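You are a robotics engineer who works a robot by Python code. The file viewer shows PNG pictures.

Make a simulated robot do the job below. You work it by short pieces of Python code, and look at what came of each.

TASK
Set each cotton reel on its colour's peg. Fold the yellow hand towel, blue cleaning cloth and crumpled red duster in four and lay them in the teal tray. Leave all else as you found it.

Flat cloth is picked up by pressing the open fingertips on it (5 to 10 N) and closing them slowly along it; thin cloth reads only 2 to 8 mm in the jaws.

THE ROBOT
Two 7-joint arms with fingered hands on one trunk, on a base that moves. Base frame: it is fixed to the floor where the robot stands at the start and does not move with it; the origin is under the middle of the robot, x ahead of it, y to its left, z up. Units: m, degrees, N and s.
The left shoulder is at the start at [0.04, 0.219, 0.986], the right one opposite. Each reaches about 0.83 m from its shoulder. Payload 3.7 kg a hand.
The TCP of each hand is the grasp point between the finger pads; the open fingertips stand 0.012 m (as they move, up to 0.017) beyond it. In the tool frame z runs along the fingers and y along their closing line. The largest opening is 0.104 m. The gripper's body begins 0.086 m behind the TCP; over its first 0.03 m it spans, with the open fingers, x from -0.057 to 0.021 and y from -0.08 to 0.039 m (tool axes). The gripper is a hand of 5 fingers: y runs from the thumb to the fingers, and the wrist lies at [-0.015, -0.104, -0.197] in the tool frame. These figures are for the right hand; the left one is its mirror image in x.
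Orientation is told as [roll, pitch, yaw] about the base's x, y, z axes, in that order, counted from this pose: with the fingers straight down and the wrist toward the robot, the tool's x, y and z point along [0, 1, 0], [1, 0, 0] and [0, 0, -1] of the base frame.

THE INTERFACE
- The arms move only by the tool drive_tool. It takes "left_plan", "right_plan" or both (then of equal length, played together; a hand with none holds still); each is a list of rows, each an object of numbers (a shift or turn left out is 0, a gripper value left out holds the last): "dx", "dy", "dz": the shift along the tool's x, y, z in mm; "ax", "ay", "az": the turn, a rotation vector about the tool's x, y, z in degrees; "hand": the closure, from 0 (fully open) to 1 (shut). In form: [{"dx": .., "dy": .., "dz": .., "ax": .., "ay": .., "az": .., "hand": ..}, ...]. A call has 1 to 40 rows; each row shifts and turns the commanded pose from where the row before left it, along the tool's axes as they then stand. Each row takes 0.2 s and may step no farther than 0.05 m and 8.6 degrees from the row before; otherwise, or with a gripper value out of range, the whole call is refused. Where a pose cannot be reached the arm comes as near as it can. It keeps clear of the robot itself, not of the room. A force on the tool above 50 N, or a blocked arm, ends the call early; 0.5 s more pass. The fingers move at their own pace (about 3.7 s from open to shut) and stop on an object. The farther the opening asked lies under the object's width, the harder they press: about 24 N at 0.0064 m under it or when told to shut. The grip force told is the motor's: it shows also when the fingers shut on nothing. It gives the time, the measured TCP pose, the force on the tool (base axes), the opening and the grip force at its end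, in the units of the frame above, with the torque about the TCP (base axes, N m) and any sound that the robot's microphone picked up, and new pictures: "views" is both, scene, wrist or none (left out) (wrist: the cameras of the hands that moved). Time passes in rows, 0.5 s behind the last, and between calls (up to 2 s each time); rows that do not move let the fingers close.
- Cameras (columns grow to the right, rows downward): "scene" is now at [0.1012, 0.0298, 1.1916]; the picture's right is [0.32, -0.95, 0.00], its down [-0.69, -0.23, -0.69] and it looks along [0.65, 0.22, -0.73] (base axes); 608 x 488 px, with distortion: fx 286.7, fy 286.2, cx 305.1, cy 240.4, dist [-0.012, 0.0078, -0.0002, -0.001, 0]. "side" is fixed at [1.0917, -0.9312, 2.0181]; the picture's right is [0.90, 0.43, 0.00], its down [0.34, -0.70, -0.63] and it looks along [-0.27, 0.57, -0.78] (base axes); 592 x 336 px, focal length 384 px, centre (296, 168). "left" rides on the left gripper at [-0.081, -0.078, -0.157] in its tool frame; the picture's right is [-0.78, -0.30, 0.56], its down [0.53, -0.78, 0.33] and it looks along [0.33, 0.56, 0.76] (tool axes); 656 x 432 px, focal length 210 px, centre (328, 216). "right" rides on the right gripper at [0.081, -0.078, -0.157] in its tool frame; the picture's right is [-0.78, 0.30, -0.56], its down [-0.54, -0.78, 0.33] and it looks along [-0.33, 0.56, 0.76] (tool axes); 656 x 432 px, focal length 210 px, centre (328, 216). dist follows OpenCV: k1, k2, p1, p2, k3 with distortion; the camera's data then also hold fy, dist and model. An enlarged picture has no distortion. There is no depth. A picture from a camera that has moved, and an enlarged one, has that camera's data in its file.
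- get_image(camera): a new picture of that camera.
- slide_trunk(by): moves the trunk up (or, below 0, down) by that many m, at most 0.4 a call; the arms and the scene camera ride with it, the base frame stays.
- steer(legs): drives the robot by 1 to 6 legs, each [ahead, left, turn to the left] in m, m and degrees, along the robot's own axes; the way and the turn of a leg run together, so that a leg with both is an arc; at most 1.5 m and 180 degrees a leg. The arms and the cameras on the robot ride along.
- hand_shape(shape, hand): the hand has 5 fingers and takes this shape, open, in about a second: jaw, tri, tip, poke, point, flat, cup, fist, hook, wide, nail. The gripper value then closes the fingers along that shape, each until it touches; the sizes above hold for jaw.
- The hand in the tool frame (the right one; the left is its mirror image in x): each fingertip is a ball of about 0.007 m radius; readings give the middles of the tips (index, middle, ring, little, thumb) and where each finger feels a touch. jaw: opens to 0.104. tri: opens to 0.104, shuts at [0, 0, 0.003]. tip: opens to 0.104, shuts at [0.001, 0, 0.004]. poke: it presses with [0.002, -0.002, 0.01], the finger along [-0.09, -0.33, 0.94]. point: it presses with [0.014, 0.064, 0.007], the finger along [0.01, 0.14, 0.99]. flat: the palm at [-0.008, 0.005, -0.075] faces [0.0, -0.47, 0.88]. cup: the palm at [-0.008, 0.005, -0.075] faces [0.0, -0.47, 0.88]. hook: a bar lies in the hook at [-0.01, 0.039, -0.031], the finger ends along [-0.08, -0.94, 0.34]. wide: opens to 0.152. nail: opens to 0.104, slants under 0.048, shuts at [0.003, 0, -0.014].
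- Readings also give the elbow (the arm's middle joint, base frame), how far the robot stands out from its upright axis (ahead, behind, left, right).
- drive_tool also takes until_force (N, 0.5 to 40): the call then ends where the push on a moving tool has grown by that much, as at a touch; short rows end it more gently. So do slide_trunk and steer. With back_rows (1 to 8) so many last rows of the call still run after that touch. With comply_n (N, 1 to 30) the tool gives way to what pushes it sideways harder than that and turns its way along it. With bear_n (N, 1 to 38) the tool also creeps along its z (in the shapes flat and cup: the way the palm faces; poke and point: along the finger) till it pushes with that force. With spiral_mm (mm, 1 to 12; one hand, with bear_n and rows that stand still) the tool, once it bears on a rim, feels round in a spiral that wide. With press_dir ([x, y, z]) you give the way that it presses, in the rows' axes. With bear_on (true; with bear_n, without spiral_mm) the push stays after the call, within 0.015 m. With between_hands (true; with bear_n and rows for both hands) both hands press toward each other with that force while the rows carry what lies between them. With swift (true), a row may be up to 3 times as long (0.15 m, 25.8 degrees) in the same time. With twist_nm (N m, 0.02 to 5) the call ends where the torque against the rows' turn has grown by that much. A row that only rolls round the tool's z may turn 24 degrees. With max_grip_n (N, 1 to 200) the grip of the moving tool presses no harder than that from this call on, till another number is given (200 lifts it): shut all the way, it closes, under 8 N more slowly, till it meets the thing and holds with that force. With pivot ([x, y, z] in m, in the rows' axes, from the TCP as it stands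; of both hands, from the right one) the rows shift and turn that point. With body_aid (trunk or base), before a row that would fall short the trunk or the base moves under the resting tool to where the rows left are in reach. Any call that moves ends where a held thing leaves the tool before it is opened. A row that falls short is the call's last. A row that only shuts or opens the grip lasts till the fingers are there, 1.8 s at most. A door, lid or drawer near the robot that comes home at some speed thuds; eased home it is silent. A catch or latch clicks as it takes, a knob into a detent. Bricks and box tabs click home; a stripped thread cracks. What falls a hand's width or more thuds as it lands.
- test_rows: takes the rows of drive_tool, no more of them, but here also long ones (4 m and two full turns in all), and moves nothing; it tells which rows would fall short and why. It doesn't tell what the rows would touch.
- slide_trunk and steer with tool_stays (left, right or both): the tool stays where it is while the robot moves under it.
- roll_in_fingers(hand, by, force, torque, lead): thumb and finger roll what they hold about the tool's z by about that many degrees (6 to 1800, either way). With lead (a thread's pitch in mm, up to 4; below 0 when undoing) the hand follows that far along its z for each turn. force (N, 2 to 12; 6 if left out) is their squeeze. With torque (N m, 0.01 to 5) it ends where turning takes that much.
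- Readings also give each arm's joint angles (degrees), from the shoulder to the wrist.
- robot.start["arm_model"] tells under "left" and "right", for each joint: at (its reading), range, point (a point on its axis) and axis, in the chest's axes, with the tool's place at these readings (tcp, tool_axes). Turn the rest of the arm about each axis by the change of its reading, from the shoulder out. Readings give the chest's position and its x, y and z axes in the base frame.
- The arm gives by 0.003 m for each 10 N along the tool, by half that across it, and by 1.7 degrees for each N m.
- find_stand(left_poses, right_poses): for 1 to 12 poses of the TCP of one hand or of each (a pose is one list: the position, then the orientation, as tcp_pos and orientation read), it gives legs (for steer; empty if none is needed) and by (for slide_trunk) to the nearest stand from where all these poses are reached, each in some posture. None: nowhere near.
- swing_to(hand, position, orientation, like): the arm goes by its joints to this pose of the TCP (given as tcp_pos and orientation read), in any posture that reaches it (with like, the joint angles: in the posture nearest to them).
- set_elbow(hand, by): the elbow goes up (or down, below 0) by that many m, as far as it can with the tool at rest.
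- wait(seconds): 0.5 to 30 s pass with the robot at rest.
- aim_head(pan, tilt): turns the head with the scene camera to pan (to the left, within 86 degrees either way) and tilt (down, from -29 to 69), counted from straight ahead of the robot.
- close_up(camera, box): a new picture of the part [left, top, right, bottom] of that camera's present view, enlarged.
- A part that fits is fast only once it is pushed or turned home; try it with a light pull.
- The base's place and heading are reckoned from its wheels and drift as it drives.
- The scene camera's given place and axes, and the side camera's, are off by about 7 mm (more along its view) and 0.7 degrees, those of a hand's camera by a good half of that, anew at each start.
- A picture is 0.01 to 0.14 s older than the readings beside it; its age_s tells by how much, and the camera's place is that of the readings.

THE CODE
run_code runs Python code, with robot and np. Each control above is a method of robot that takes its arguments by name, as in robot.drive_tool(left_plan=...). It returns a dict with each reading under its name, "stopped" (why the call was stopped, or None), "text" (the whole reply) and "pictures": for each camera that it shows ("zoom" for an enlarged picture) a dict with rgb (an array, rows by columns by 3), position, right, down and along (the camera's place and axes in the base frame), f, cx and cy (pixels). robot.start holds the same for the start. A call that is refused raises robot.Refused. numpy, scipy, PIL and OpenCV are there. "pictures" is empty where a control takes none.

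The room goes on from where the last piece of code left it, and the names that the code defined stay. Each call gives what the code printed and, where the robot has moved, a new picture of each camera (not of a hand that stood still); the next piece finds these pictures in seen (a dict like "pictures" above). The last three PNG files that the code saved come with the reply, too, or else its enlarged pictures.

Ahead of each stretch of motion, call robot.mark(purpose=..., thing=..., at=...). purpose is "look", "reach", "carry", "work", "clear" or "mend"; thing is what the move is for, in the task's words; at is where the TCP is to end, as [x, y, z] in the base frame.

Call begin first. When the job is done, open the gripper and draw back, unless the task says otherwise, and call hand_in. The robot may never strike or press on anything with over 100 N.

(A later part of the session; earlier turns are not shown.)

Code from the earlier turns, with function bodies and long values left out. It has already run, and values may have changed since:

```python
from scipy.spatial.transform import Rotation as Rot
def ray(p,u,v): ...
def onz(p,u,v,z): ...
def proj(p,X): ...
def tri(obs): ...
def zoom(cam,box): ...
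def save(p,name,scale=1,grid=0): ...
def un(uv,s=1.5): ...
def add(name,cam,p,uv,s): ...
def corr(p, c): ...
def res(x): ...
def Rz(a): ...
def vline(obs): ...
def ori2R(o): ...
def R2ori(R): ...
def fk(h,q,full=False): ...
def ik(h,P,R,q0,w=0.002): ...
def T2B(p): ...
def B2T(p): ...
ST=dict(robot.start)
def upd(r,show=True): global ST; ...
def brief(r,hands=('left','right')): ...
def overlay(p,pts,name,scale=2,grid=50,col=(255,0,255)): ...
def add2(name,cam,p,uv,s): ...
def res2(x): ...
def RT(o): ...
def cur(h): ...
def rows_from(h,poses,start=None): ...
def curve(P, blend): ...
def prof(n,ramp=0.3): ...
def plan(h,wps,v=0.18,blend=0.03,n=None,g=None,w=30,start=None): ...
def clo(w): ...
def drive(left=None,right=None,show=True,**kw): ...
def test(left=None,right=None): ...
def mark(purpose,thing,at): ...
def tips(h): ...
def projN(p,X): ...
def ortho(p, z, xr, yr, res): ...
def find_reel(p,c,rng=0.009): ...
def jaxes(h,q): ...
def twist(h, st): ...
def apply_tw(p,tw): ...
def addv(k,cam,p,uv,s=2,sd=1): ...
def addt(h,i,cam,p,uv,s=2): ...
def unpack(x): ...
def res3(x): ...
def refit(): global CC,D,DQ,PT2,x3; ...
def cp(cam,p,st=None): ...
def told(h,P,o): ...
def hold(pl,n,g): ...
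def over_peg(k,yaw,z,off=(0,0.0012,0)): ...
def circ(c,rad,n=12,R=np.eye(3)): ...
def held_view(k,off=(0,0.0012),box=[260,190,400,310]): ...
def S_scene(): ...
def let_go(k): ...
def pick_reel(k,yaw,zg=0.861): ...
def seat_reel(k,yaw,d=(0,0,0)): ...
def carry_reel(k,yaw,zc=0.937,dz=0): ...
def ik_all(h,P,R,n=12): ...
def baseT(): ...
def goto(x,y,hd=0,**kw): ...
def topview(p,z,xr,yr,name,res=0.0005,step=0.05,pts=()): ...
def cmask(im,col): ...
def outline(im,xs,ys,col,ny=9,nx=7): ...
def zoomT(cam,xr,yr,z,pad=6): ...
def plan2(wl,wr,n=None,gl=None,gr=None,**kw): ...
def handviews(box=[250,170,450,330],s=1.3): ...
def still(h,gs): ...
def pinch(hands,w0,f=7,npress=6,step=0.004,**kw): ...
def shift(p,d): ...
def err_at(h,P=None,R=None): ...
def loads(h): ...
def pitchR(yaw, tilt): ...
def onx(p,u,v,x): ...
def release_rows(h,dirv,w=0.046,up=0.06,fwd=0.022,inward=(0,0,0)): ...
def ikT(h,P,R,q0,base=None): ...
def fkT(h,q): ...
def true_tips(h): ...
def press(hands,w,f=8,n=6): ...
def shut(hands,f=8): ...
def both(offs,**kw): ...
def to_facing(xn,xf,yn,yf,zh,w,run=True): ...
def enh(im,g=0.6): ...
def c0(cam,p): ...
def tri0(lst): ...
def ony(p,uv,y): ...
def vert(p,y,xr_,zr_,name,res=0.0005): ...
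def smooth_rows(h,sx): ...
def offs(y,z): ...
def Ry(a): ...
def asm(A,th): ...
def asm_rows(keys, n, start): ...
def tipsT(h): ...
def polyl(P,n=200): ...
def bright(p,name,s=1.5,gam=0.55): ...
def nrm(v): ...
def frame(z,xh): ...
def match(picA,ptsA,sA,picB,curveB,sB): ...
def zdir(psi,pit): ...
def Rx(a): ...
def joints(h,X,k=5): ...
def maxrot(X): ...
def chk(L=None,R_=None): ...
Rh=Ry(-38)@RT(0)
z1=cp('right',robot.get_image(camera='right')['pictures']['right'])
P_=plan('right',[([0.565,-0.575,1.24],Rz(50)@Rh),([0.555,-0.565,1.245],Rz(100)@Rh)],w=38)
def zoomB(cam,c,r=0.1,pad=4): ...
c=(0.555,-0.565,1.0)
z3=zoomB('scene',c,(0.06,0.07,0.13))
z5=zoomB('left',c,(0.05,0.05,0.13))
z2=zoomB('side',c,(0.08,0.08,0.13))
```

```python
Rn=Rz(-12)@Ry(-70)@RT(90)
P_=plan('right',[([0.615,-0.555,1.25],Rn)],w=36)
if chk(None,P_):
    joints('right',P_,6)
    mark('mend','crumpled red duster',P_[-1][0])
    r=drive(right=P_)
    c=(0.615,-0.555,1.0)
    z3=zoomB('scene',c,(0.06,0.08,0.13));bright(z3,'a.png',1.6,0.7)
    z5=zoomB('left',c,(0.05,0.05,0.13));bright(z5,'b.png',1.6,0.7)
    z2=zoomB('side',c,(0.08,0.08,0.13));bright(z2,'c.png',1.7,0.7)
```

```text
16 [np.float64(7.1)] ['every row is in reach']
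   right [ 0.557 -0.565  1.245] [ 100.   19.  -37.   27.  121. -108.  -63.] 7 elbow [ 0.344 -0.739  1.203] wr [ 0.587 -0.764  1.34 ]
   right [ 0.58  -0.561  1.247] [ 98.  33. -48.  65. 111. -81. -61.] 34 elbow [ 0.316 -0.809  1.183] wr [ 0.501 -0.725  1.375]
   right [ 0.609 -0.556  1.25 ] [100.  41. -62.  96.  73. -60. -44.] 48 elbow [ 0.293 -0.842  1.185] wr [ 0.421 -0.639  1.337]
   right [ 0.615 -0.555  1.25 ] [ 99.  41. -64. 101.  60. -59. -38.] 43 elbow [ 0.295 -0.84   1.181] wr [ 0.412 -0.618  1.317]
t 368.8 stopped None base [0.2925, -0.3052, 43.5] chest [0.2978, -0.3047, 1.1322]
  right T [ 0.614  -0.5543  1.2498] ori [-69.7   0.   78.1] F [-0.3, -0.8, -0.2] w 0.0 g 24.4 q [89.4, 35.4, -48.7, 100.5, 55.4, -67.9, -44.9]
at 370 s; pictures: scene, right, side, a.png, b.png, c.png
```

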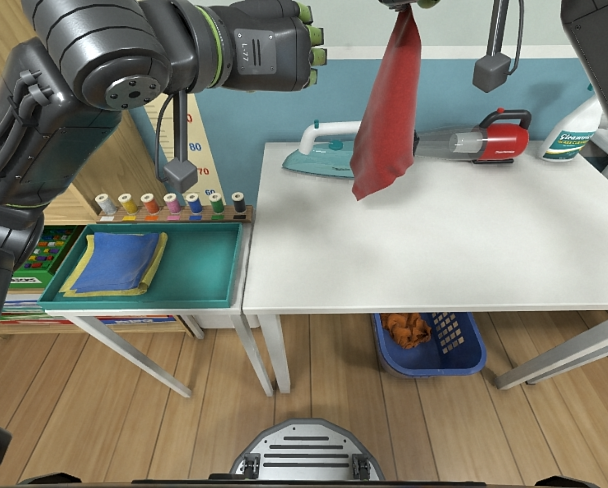

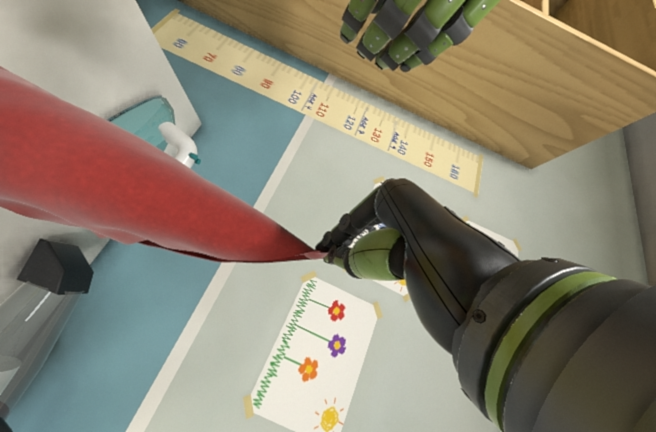

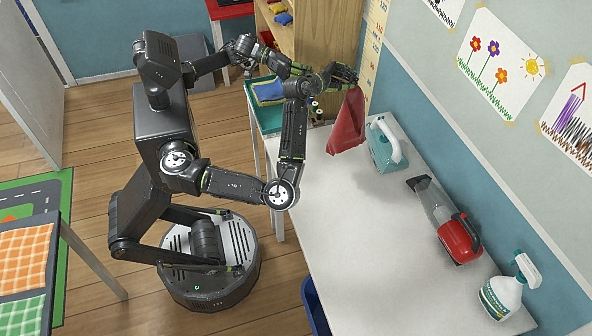

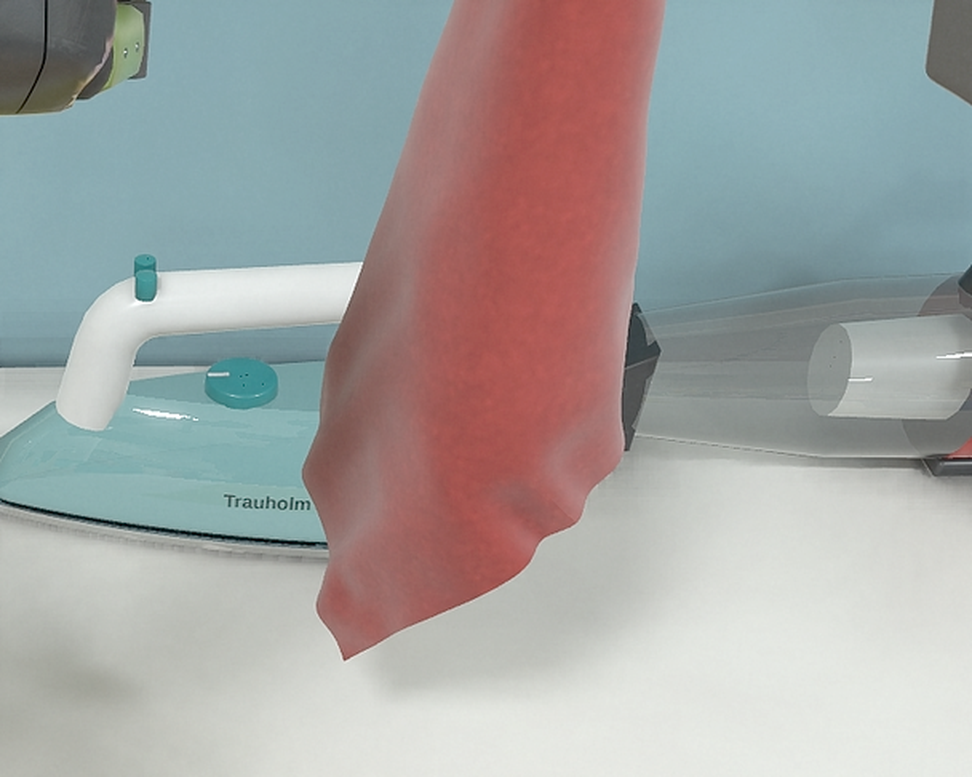

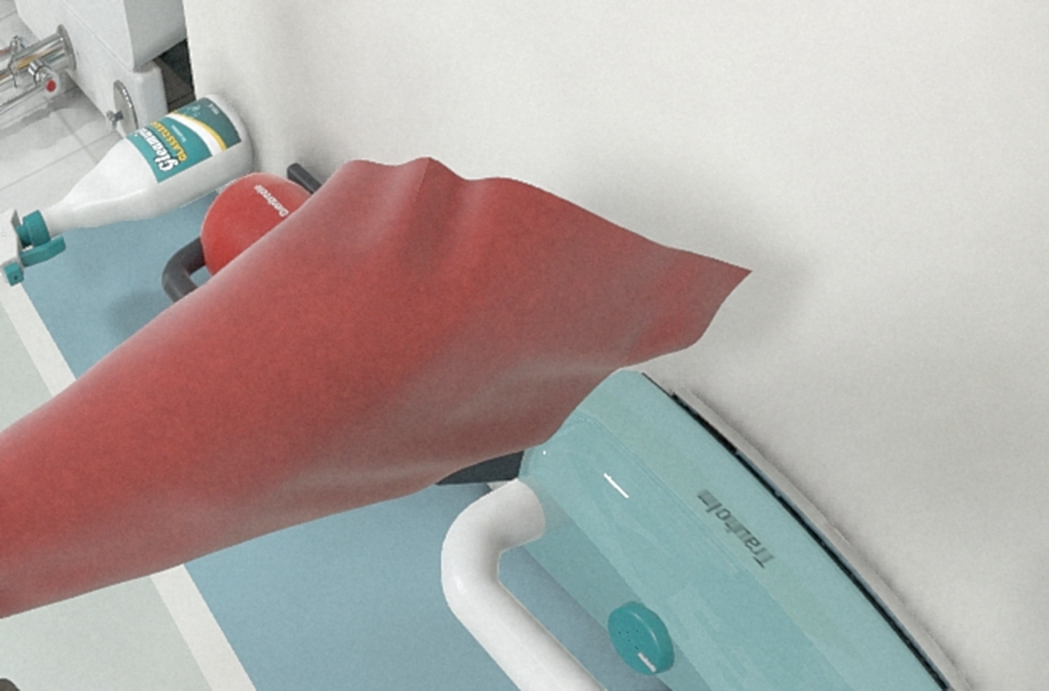

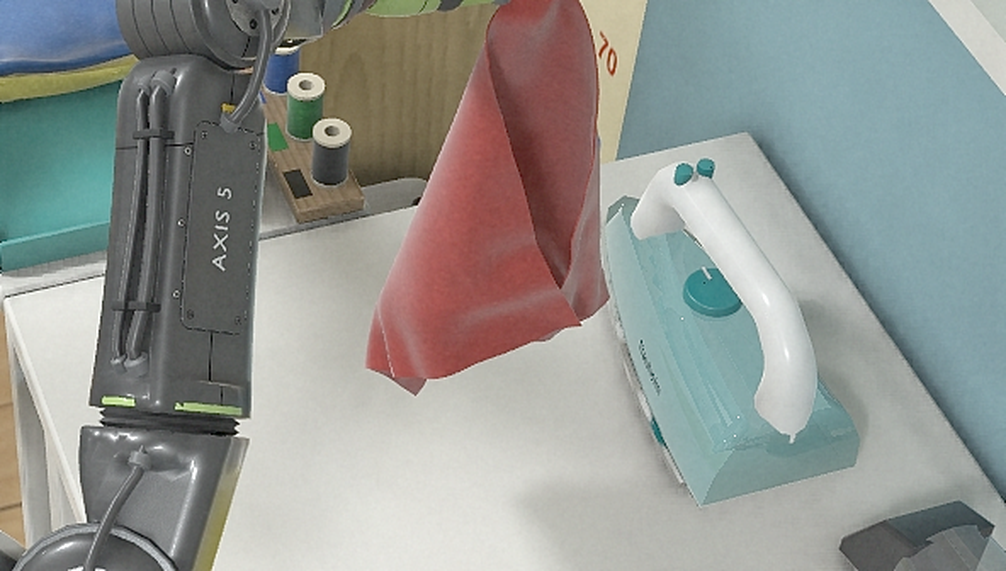

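```python
z2=cp('side',zoom('side',[335,118,380,158]));bright(z2,'a.png',1.7,0.7)
z1=cp('right',zoom('right',[0,150,200,290]));bright(z1,'b.png',1.5,0.6)
Ap=cur('right')[0]+err_at('right')[0];print(Ap)
```

```text
[ 0.6141 -0.5573  1.2487]
at 373 s; pictures: a.png, b.png
```

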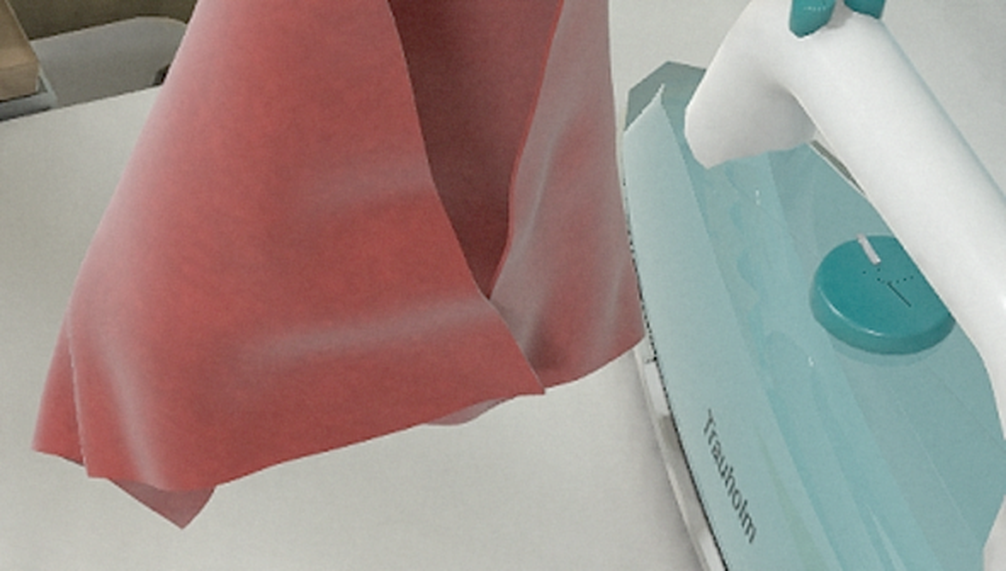

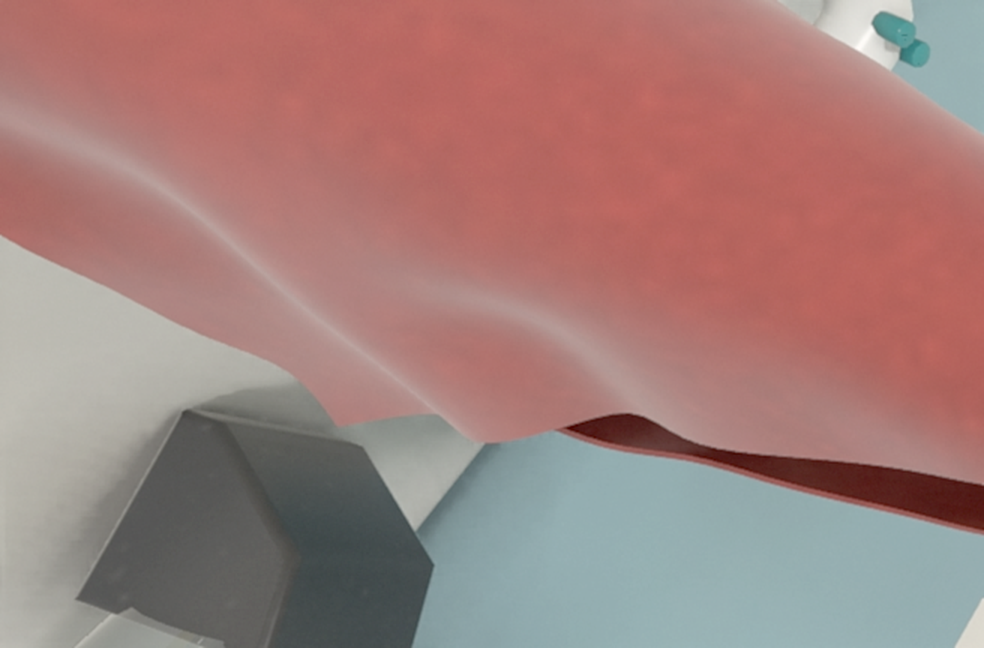

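```python
B,e=tri([(z2,*un((546,393),1.7)),(z1,*un((337,426),1.5))]);B=B2T(B);print('B',B,e,np.linalg.norm(B-Ap))
print('lower edge')
LE=match(z2,[(510,397),(470,411),(420,425),(350,444),(280,464)],1.7,z1,polyl([(337,426),(315,395),(290,372),(230,342),(130,293),(0,235)]),1.5)
print('top edge')
TE=match(z2,[(530,365),(505,325),(487,298),(462,258),(437,195),(420,120),(400,30)],1.7,z1,polyl([(337,426),(390,418),(435,415),(482,443),(560,428),(630,413),(700,445),(984,484)]),1.5)
Cb,e=tri([(z3,*un((345,660),1.6)),(z5,*un((751,271),1.6))]);print('bottom',B2T(Cb),e)
for y in (-0.53,-0.55,-0.57): print('D loop at y',y,ony(z2,un((643,340),1.7),y))
```

```text
B [ 0.6357 -0.63    1.0384] [0.0003567725723541264, 0.0003567725723542186] 0.22362382313276072
lower edge
(510, 397) [ 0.629  -0.6253  1.0347] 0.0
(470, 411) [ 0.6204 -0.6224  1.0293] 0.0
(420, 425) [ 0.6087 -0.6201  1.0257] 0.0
(350, 444) [ 0.5919 -0.6173  1.0213] 0.0
(280, 464) [ 0.5765 -0.6182  1.0273] 0.0061
top edge
(530, 365) [ 0.6322 -0.6263  1.046 ] 0.0001
(505, 325) [ 0.626  -0.6219  1.0575] 0.0
(487, 298) [ 0.6201 -0.6214  1.0684] 0.0
(462, 258) [ 0.6131 -0.6186  1.0816] 0.0001
(437, 195) [ 0.6086 -0.6099  1.0956] 0.0001
(420, 120) [ 0.6025 -0.6069  1.1191] 0.0
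(400, 30) [ 0.5969 -0.6011  1.1441] 0.0
bottom [ 0.6141 -0.5413  0.8861] [0.007994853218256302, 0.007994853218256421]
D loop at y -0.53 [ 0.7238 -0.53    0.9274]
D loop at y -0.55 [ 0.711  -0.55    0.9519]
D loop at y -0.57 [ 0.6982 -0.57    0.9764]
at 373 s; pictures: none, as the robot has not moved
```

```python
pL,RL=cur('left');pR,RR=cur('right')
AL=75;An=np.array([0.45,-0.48,1.249])
etop=Rz(AL)@nrm((-0.40,0.27,0.87));elow=Rz(AL)@nrm((-0.90,0.26,-0.35))
Bn=An+Rz(AL)@(B-Ap);Rb=frame(elow,-etop);print(Bn,Rb)
rv=Rot.from_matrix(RL.T@Rb).as_rotvec();print('rot',np.degrees(np.linalg.norm(rv)))
Gb=Bn+0.016*etop+0.014*elow
Rmid=Ry(-20)@RT(-62)
wl=[([0.53,-0.29,1.12],Rmid),(Gb-0.13*Rb[:,2]+[0,0.02,0],Rot.from_matrix(Rmid).as_matrix()@Rot.from_rotvec(0.7*Rot.from_matrix(Rmid.T@Rb).as_rotvec()).as_matrix()),(Gb-0.06*Rb[:,2],Rb)]
L=plan('left',wl,w=40,v=0.15,blend=0.04,g=clo(0.032));n=len(L)
k=4
R_=[(pR,RR,None)]*k+plan('right',[(An+(pR-Ap),Rz(AL)@RR)],n=n-k-4);R_+=[R_[-1]]*4
ok=chk(L,R_);joints('left',L+[(Gb,Rb,0)],4);joints('right',R_,8)
```

```text
[ 0.5258 -0.478   1.0386] [[ 0.3075  0.8192 -0.4841]
 [ 0.2185 -0.5559 -0.802 ]
 [-0.9261  0.1408 -0.35  ]]
rot 142.3271852790366
24 [np.float64(7.9), np.float64(6.1)] ['every row is in reach']
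   left [ 0.514 -0.39   1.197] [ 90.  38. -59. 123.  52. -64. -27.] 21 elbow [ 0.307 -0.025  1.144] wr [ 0.327 -0.287  1.261]
   left [ 0.519 -0.361  1.174] [ 98.  44. -67. 119.  64. -61. -17.] 25 elbow [ 0.285 -0.002  1.175] wr [ 0.343 -0.268  1.275]
   left [ 0.528 -0.312  1.135] [ 98.  48. -68. 107.  85. -65. -12.] 37 elbow [0.273 0.012 1.172] wr [ 0.396 -0.223  1.291]
   left [ 0.546 -0.319  1.111] [ 89.  42. -61.  88. 101. -69.  -9.] 46 elbow [ 0.295 -0.009  1.139] wr [ 0.477 -0.189  1.278]
   left [ 0.566 -0.359  1.097] [ 77.  30. -46.  71. 107. -74.  -2.] 41 elbow [ 0.324 -0.06   1.081] wr [ 0.549 -0.179  1.226]
   left [ 0.552 -0.423  1.076] [ 63.  21. -35.  72. 106. -70.  13.] 44 elbow [ 0.322 -0.104  1.011] wr [ 0.559 -0.213  1.15 ]
   left [ 0.513 -0.494  1.048] [ 54.  17. -37.  82. 101. -60.  22.] 40 elbow [ 0.305 -0.127  0.966] wr [ 0.523 -0.278  1.102]
   right [ 0.614 -0.554  1.25 ] [ 96.  39. -59. 101.  59. -62. -41.] 43 elbow [ 0.302 -0.834  1.168] wr [ 0.412 -0.618  1.318]
   right [ 0.572 -0.535  1.25 ] [ 93.  45. -54. 103.  83. -55. -61.] 41 elbow [ 0.282 -0.859  1.155] wr [ 0.402 -0.661  1.318]
   right [ 0.467 -0.485  1.25 ] [  78.   31.  -27.   92.  120.  -82. -102.] 33 elbow [ 0.321 -0.803  1.093] wr [ 0.447 -0.696  1.318]
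   right [ 0.45  -0.477  1.25 ] [  79.   28.  -27.   89.  125.  -87. -106.] 28 elbow [ 0.328 -0.79   1.094] wr [ 0.459 -0.689  1.318]
at 373 s; pictures: scene, side
```

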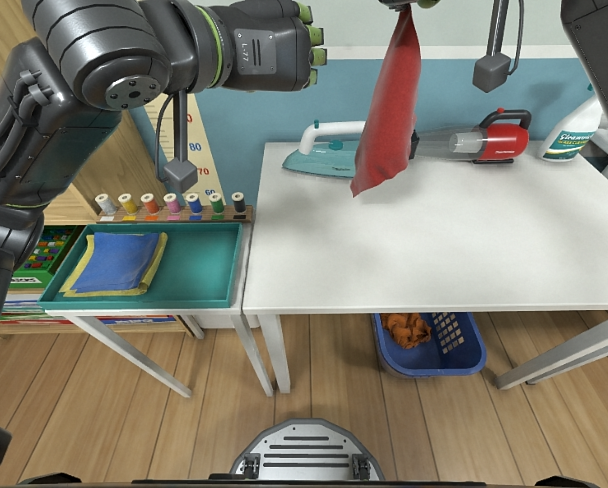

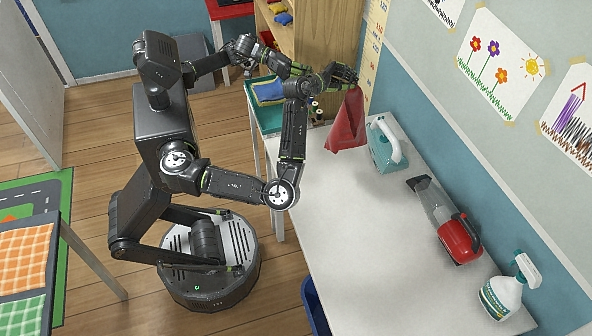

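```python
mark('mend','crumpled red duster',Gb)
r=drive(L,R_)
c=Bn
z5=zoomB('left',c,0.045);bright(z5,'a.png',1.5,0.7)
z2=zoomB('side',c,0.08);bright(z2,'b.png',1.7,0.7)
z3=zoomB('scene',c,0.06);bright(z3,'c.png',1.5,0.7)
```

```text
t 377.9 stopped None base [0.2925, -0.3052, 43.5] chest [0.2984, -0.3045, 1.131]
  left T [ 0.5417 -0.4469  1.0689] ori [-69.4  -8.1 -34.1] F [-0.5, 0.7, -2.6] w 0.0314 g 0.1 q [55.5, 14.0, -24.4, 74.9, 97.6, -72.5, 19.3]
  right T [ 0.4506 -0.4776  1.2498] ori [-69.6   0.2 153.1] F [0.3, -1.0, 1.5] w 0.0 g 23.8 q [80.1, 30.2, -29.6, 89.1, 127.0, -85.2, -106.9]
at 379 s; pictures: scene, right, left, side, a.png, b.png, c.png
```

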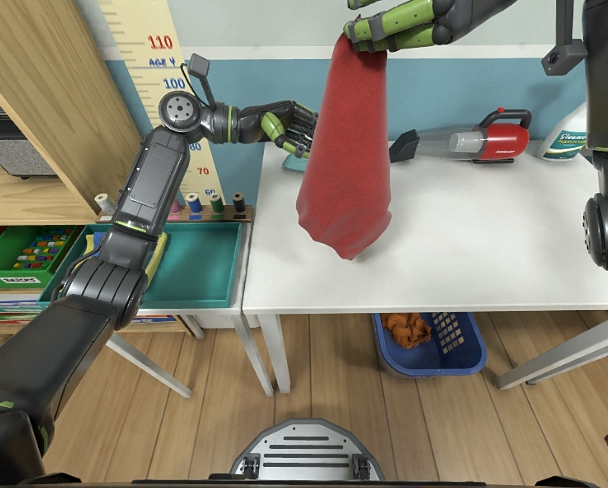

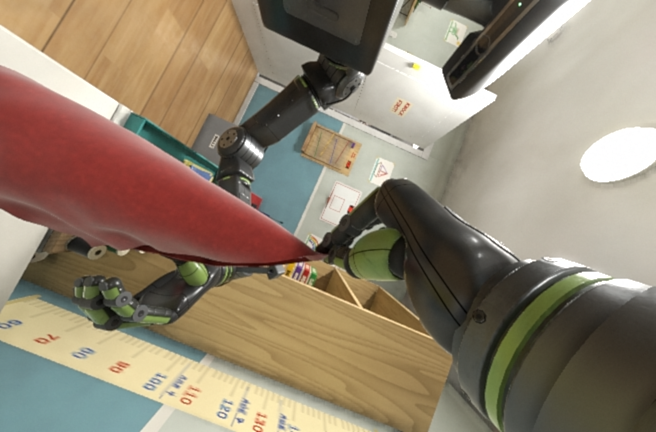

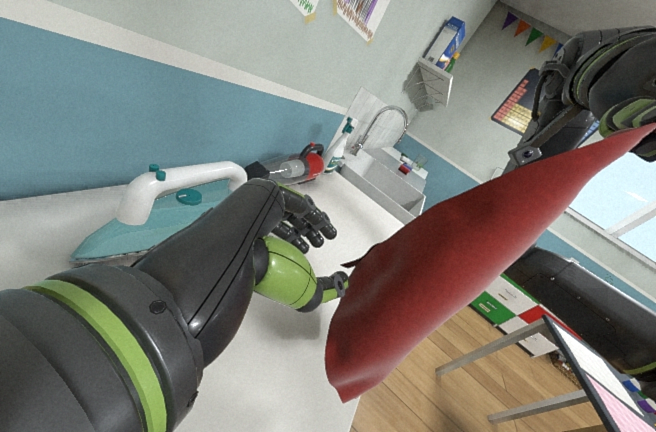

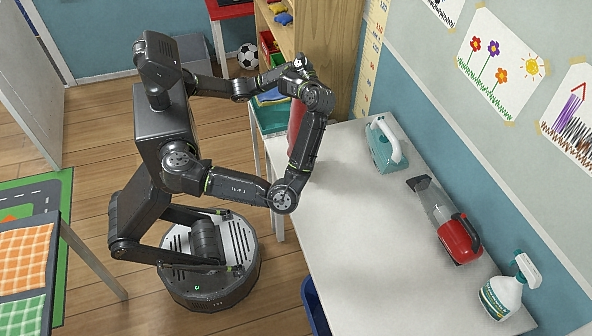

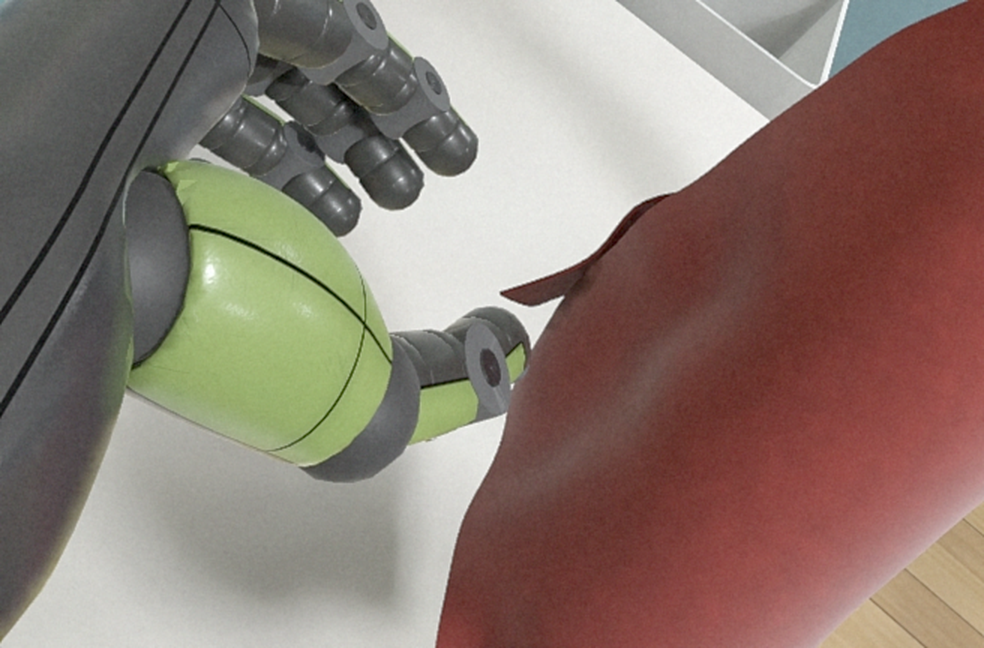

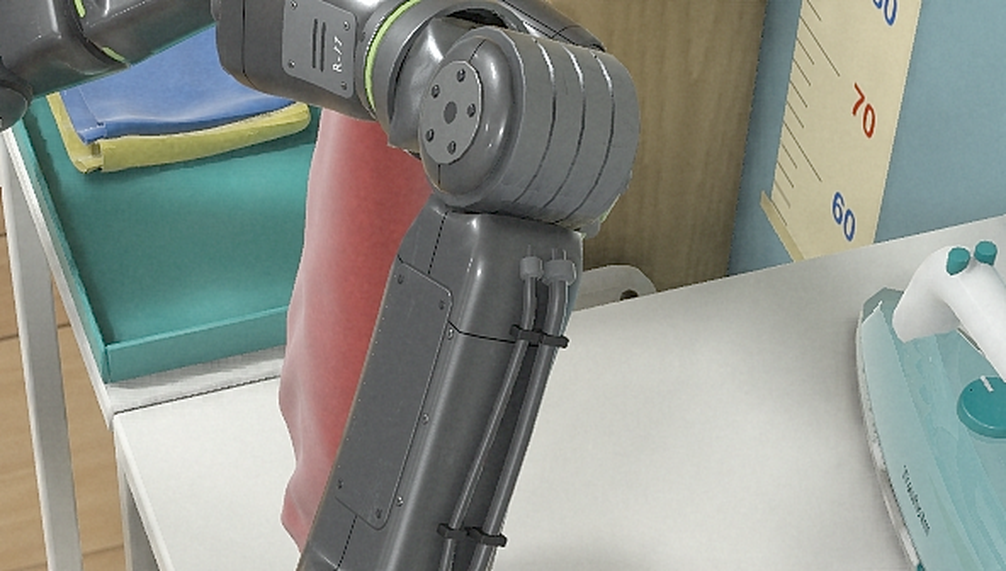

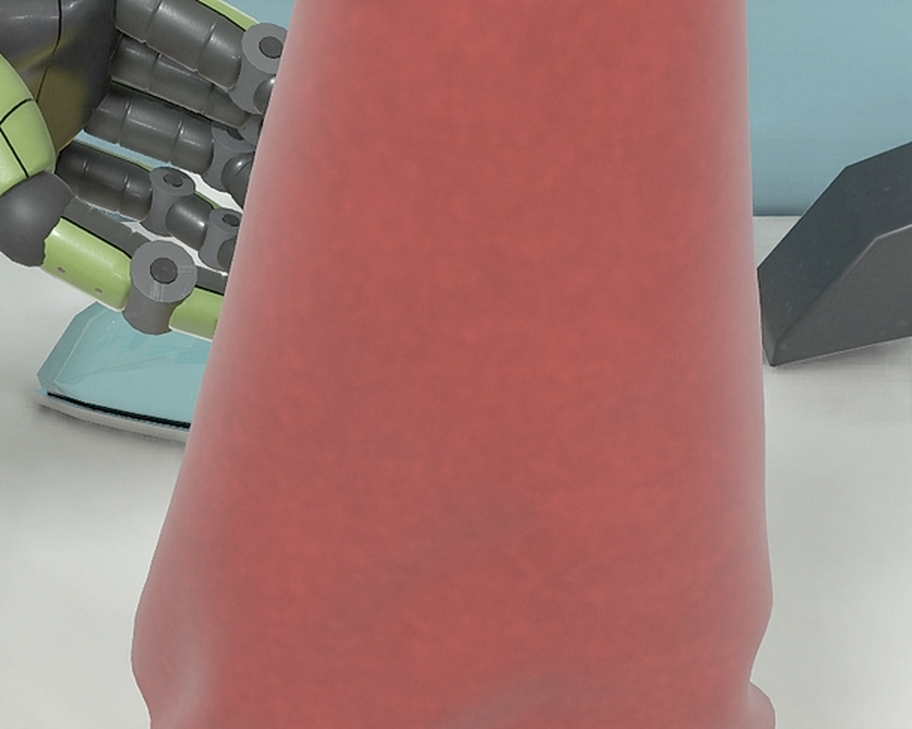

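```python
z5=zoomB('left',Bn,0.045);bright(z5,'a.png',1.5,0.7)
z1=cp('right',zoom('right',[0,190,230,335]));bright(z1,'b.png',1.5,0.6)
for nm,pic in (('left',z5),('right',z1)):
    print(nm,'pred B',np.round((proj(pic,T2B(Bn))+.5)*1.5),'tips',[np.round((proj(pic,T2B(t))+.5)*1.5) for t in tipsT('left')])
print(np.round(tipsT('left'),4))
```

```text
left pred B [503. 294.] tips [array([441., 152.]), array([387., 185.]), array([329., 216.]), array([244., 221.]), array([483., 354.])]
right pred B [321. 229.] tips [array([470., 423.]), array([401., 416.]), array([361., 412.]), array([344., 443.]), array([602., 242.])]
[[ 0.5583 -0.4614  1.0711]
 [ 0.5639 -0.4585  1.0552]
 [ 0.57   -0.4517  1.0416]
 [ 0.5842 -0.4401  1.0323]
 [ 0.5219 -0.4337  1.0591]]
at 379 s; pictures: a.png, b.png
```

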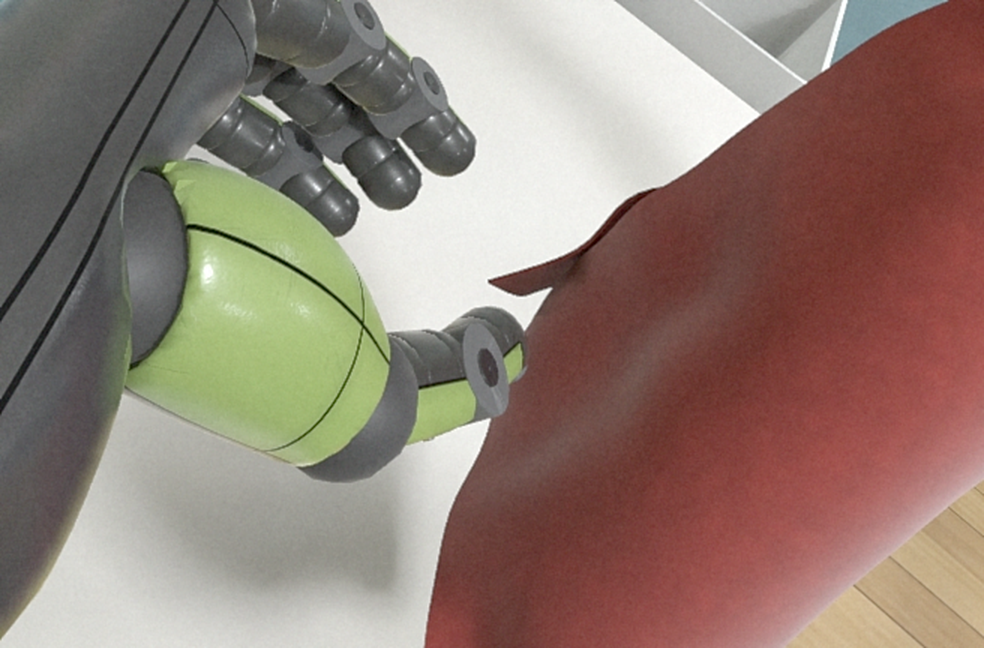

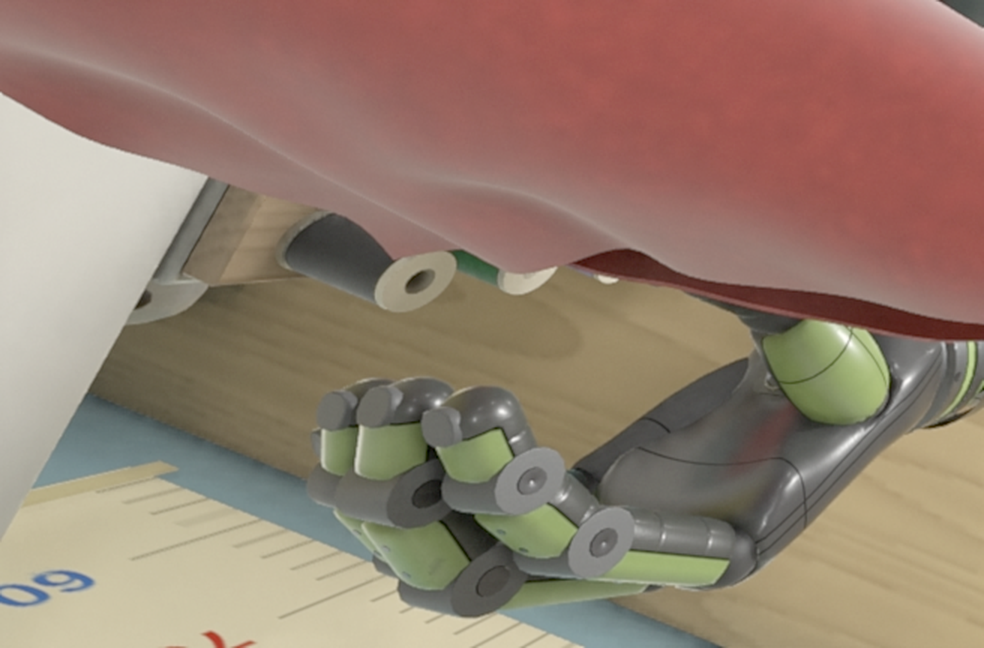

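```python
X,e=tri([(z5,*un((489,281),1.5)),(z1,*un((392,260),1.5))]);B2=B2T(X);print(B2,e,Bn)
X,e=tri([(z5,*un((489,281),1.5)),(z1,*un((392+10,260-10),1.5))]);print(B2T(X),e)
T2=match(z5,[(530,270),(575,252),(610,220),(640,192)],1.5,z1,polyl([(392,260),(440,250),(462,250),(505,270),(570,263),(625,248),(700,278)]),1.5)
L2=match(z5,[(520,295),(550,288)],1.5,z1,polyl([(392,260),(370,232),(345,215),(300,205),(210,175)]),1.5)
pL,RL=cur('left');tl=pL+err_at('left')[0]
for P in [B2]+T2+L2: print(np.round(RL.T@(P-tl),4))
```

```text
[ 0.5304 -0.4687  1.0461] [0.00022604912509386802, 0.00022604912509396807] [ 0.5258 -0.478   1.0386]
[ 0.5293 -0.4679  1.0463] [0.0013859470254858224, 0.0013859470254857405]
(530, 270) [ 0.5251 -0.4593  1.0641] 0.0
(575, 252) [ 0.5202 -0.4635  1.0732] 0.0
(610, 220) [ 0.5184 -0.4775  1.0773] 0.0
(640, 192) [ 0.516  -0.5024  1.0748] 0.0
(520, 295) [ 0.5224 -0.4771  1.0429] 0.0
(550, 288) [ 0.5168 -0.4955  1.0373] 0.0
[0.0067 0.0004 0.0318]
[-0.0096 -0.0065  0.0205]
[-0.0204 -0.007   0.023 ]
[-0.0278 -0.0001  0.0338]
[-0.0317  0.0114  0.0557]
[ 0.0054 -0.002   0.0435]
[0.0049 0.0029 0.0629]
at 379 s; pictures: none, as the robot has not moved
```

```python
Gt=pL+RL@np.array([-0.011,0.002,0.042])
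P_=plan('left',[(pL+RL@np.array([-0.009,0.003,0.02]),RL),(Gt,RL)],v=0.06,blend=0.01,g=clo(0.024))
r=drive(left=P_)
z5=cp('left',zoom('left',[270,195,400,310]));bright(z5,'a.png',1.5,0.6)
z1=cp('right',zoom('right',[20,200,200,320]));bright(z1,'b.png',1.5,0.6)
```

```text
t 380.1 stopped None base [0.2925, -0.3052, 43.5] chest [0.2984, -0.3047, 1.131]
  left T [ 0.5199 -0.4837  1.0645] ori [-69.4  -8.1 -34.1] F [-0.3, 1.0, -2.4] w 0.0244 g 0.0 q [52.9, 12.0, -26.9, 81.0, 93.8, -68.5, 23.9]
at 380 s; pictures: scene, left, side, a.png, b.png
```

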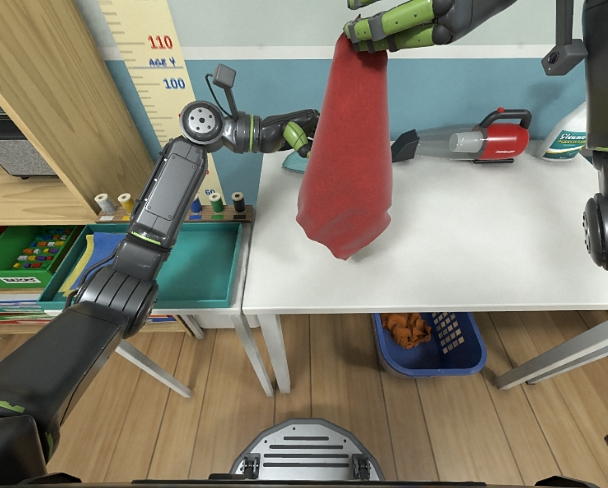

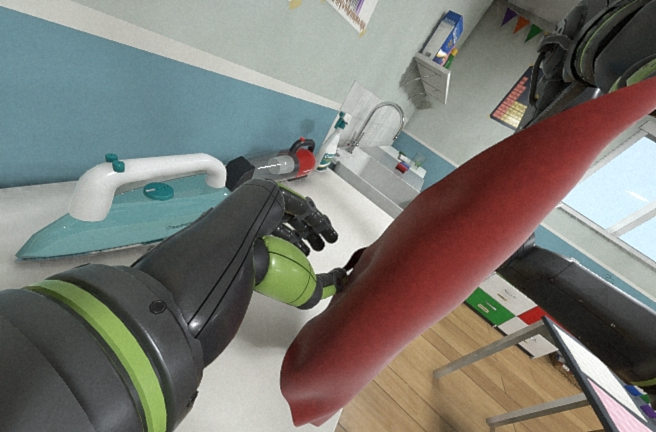

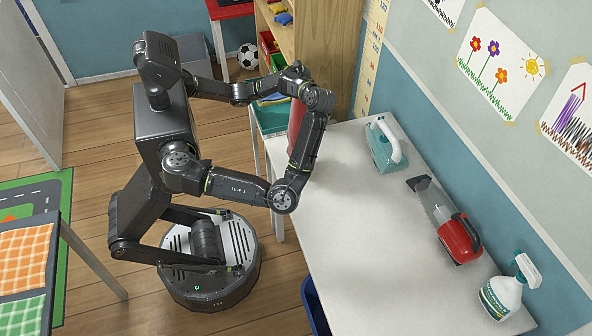

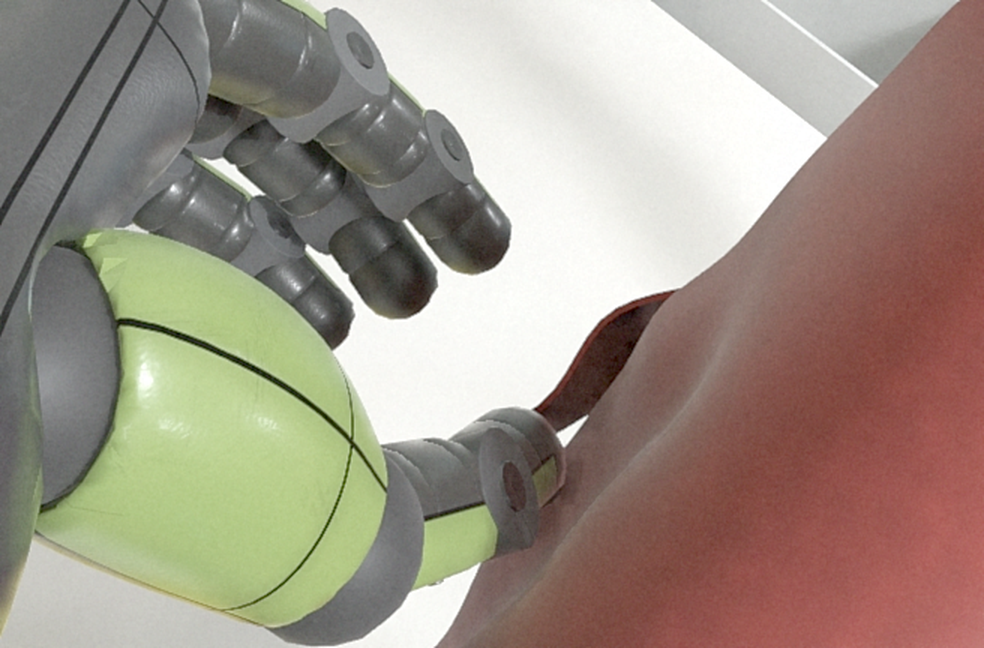

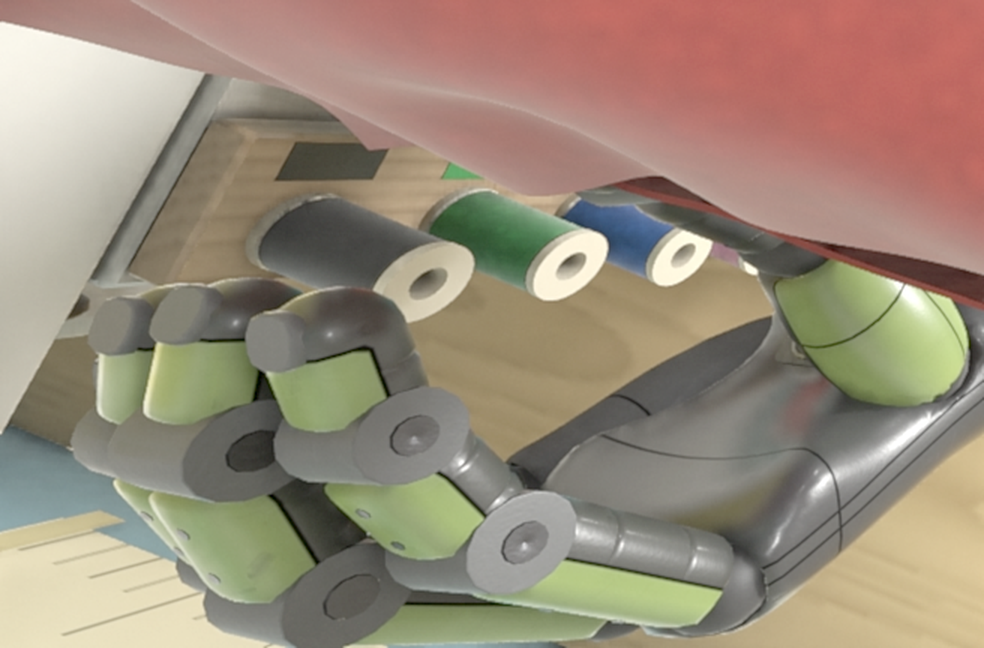

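```python
z5=cp('left',zoom('left',[300,225,390,295]));bright(z5,'a.png',1.5,0.55)
z1=cp('right',zoom('right',[50,200,180,275]));bright(z1,'b.png',1.5,0.6)
z3=cp('scene',zoom('scene',[270,100,350,180]));bright(z3,'c.png',1.5,0.6)
```

```text
at 380 s; pictures: a.png, b.png, c.png
```

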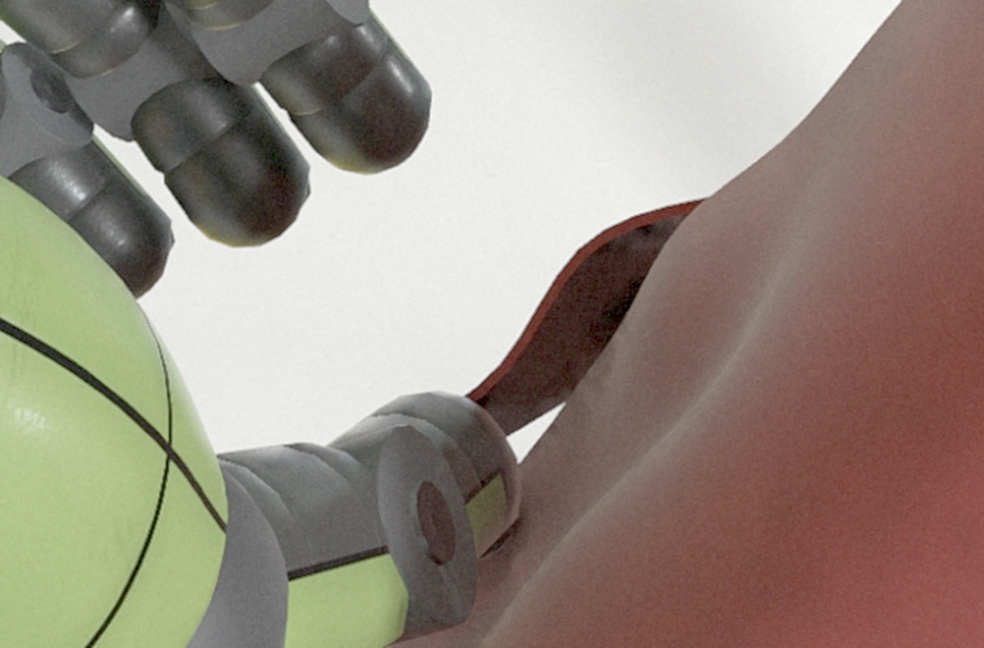

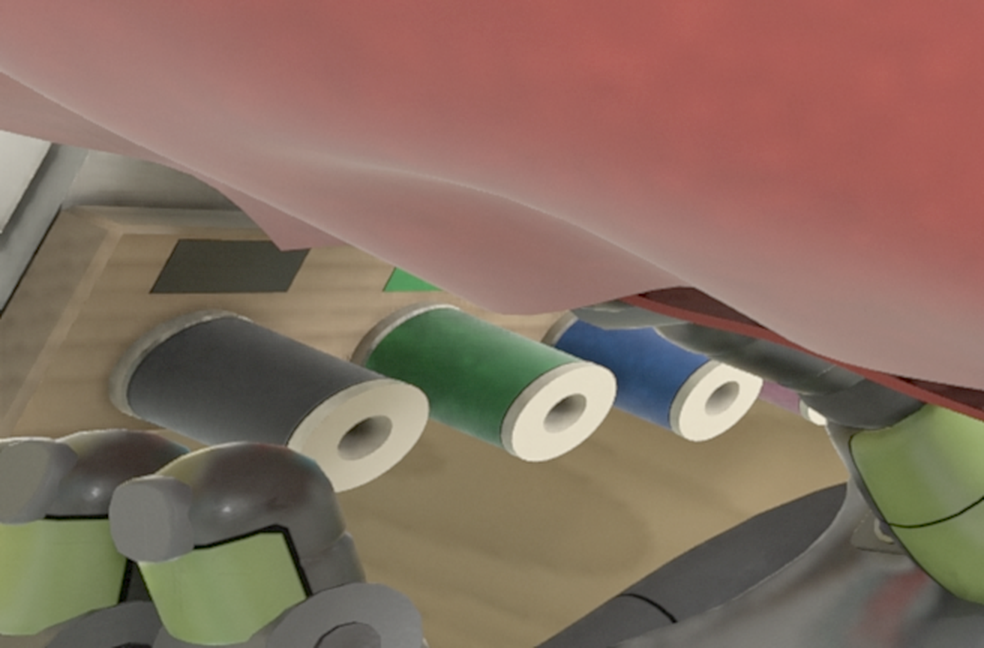

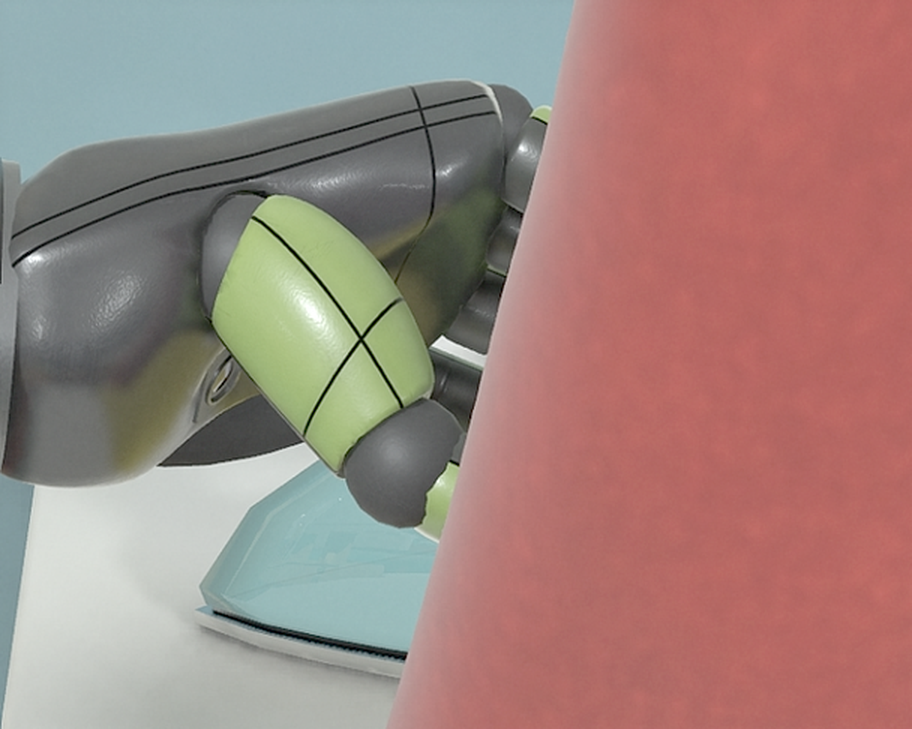

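```python
pL,RL=cur('left');tl=pL+err_at('left')[0]
cur5=polyl([(380,470),(425,435),(470,397),(500,368),(530,325),(565,272),(600,238),(650,213),(700,200)])
Pts=match(z1,[(281,250),(340,243),(420,262),(490,307),(530,313),(580,307),(640,291),(690,287)],1.5,z5,cur5,1.5)
for P in Pts: print(np.round(RL.T@(P-tl),4))
o,d=ray(z1,*un((281,250),1.5));o=B2T(o);d=B2T(d)
Ap2=cur('right')[0]+err_at('right')[0];print(np.linalg.norm(B2-Ap2))
for t in np.arange(0.23,0.30,0.01):
    P=o+t*d;print(round(t,2),np.round(RL.T@(P-tl),4),round(np.linalg.norm(P-Ap2),4),np.round((proj(z5,T2B(P))+.5)*1.5))
print([np.round((proj(z1,T2B(t))+.5)*1.5) for t in tipsT('left')],ST['left_fingertips'])
```

```text
(281, 250) [ 0.5053 -0.4985  1.0611] 0.0
(340, 243) [ 0.5048 -0.4915  1.0598] 0.0
(420, 262) [ 0.505  -0.4868  1.0642] 0.0
(490, 307) [ 0.5034 -0.4964  1.0809] 0.0
(530, 313) [ 0.5061 -0.4853  1.0762] 0.0
(580, 307) [ 0.5056 -0.4785  1.0756] 0.0
(640, 291) [ 0.5073 -0.4586  1.0664] 0.0
(690, 287) [ 0.5064 -0.455   1.0693] 0.0009
[-0.011  -0.0036  0.0208]
[-0.0083 -0.0081  0.0159]
[-0.0113 -0.01    0.0105]
[-0.0294 -0.0035  0.0132]
[-0.0218 -0.0082  0.0046]
[-0.0199 -0.0124 -0.0005]
[-0.0066 -0.0234 -0.0141]
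[-0.0088 -0.0257 -0.0175]
0.21759472632269414
0.23 [-0.0296  0.0027  0.0312] 0.1828 [706. 198.]
0.24 [-0.0212 -0.0002  0.0266] 0.1885 [631. 249.]
0.25 [-0.0128 -0.003   0.0219] 0.1945 [556. 301.]
0.26 [-0.0045 -0.0058  0.0172] 0.2008 [478. 355.]
0.27 [ 0.0039 -0.0087  0.0125] 0.2074 [399. 409.]
0.28 [ 0.0123 -0.0115  0.0078] 0.2143 [318. 465.]
0.29 [ 0.0207 -0.0143  0.0032] 0.2214 [235. 522.]
[array([213., 509.]), array([ 66., 502.]), array([ 10., 509.]), array([-37., 577.]), array([468., 227.])] [[-0.006, 0.0178, 0.004], [0.0112, 0.0191, 0.0043], [0.0267, 0.0185, -0.0012], [0.0425, 0.023, -0.0122], [0.0003, -0.0203, 0.0026]]
at 380 s; pictures: none, as the robot has not moved
```

```python
R2=Rz(-18)@RL
P_=plan('left',[(pL+RL@np.array([0.001,0.004,0.004]),R2)],v=0.05,w=25,g=clo(0.015))
if chk(P_):
    r=drive(left=P_)
    z5=cp('left',zoom('left',[300,225,390,295]));bright(z5,'a.png',1.5,0.55)
    z1=cp('right',zoom('right',[50,215,180,300]));bright(z1,'b.png',1.5,0.6)
    print([np.round((proj(z1,T2B(t))+.5)*1.5) for t in tipsT('left')],ST['left_fingertips'])
```

```text
5 [np.float64(4.6)] ['every row is in reach']
t 381.7 stopped None base [0.2925, -0.3052, 43.5] chest [0.2988, -0.3047, 1.131]
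  left T [ 0.5214 -0.4889  1.0635] ori [-69.7  -7.9 -52.5] F [-1.3, 0.3, -2.5] w 0.0129 g 0.1 q [64.3, 3.8, -27.1, 53.6, 104.7, -86.4, 4.5]
[array([186., 299.]), array([ 17., 293.]), array([-93., 329.]), array([-183.,  409.]), array([394., 138.])] [[-0.0064, 0.0138, 0.0043], [0.0111, 0.0141, 0.0044], [0.0264, 0.0145, -0.001], [0.0437, 0.0157, -0.0123], [-0.0005, -0.0139, 0.0036]]
at 382 s; pictures: scene, left, side, a.png, b.png
```

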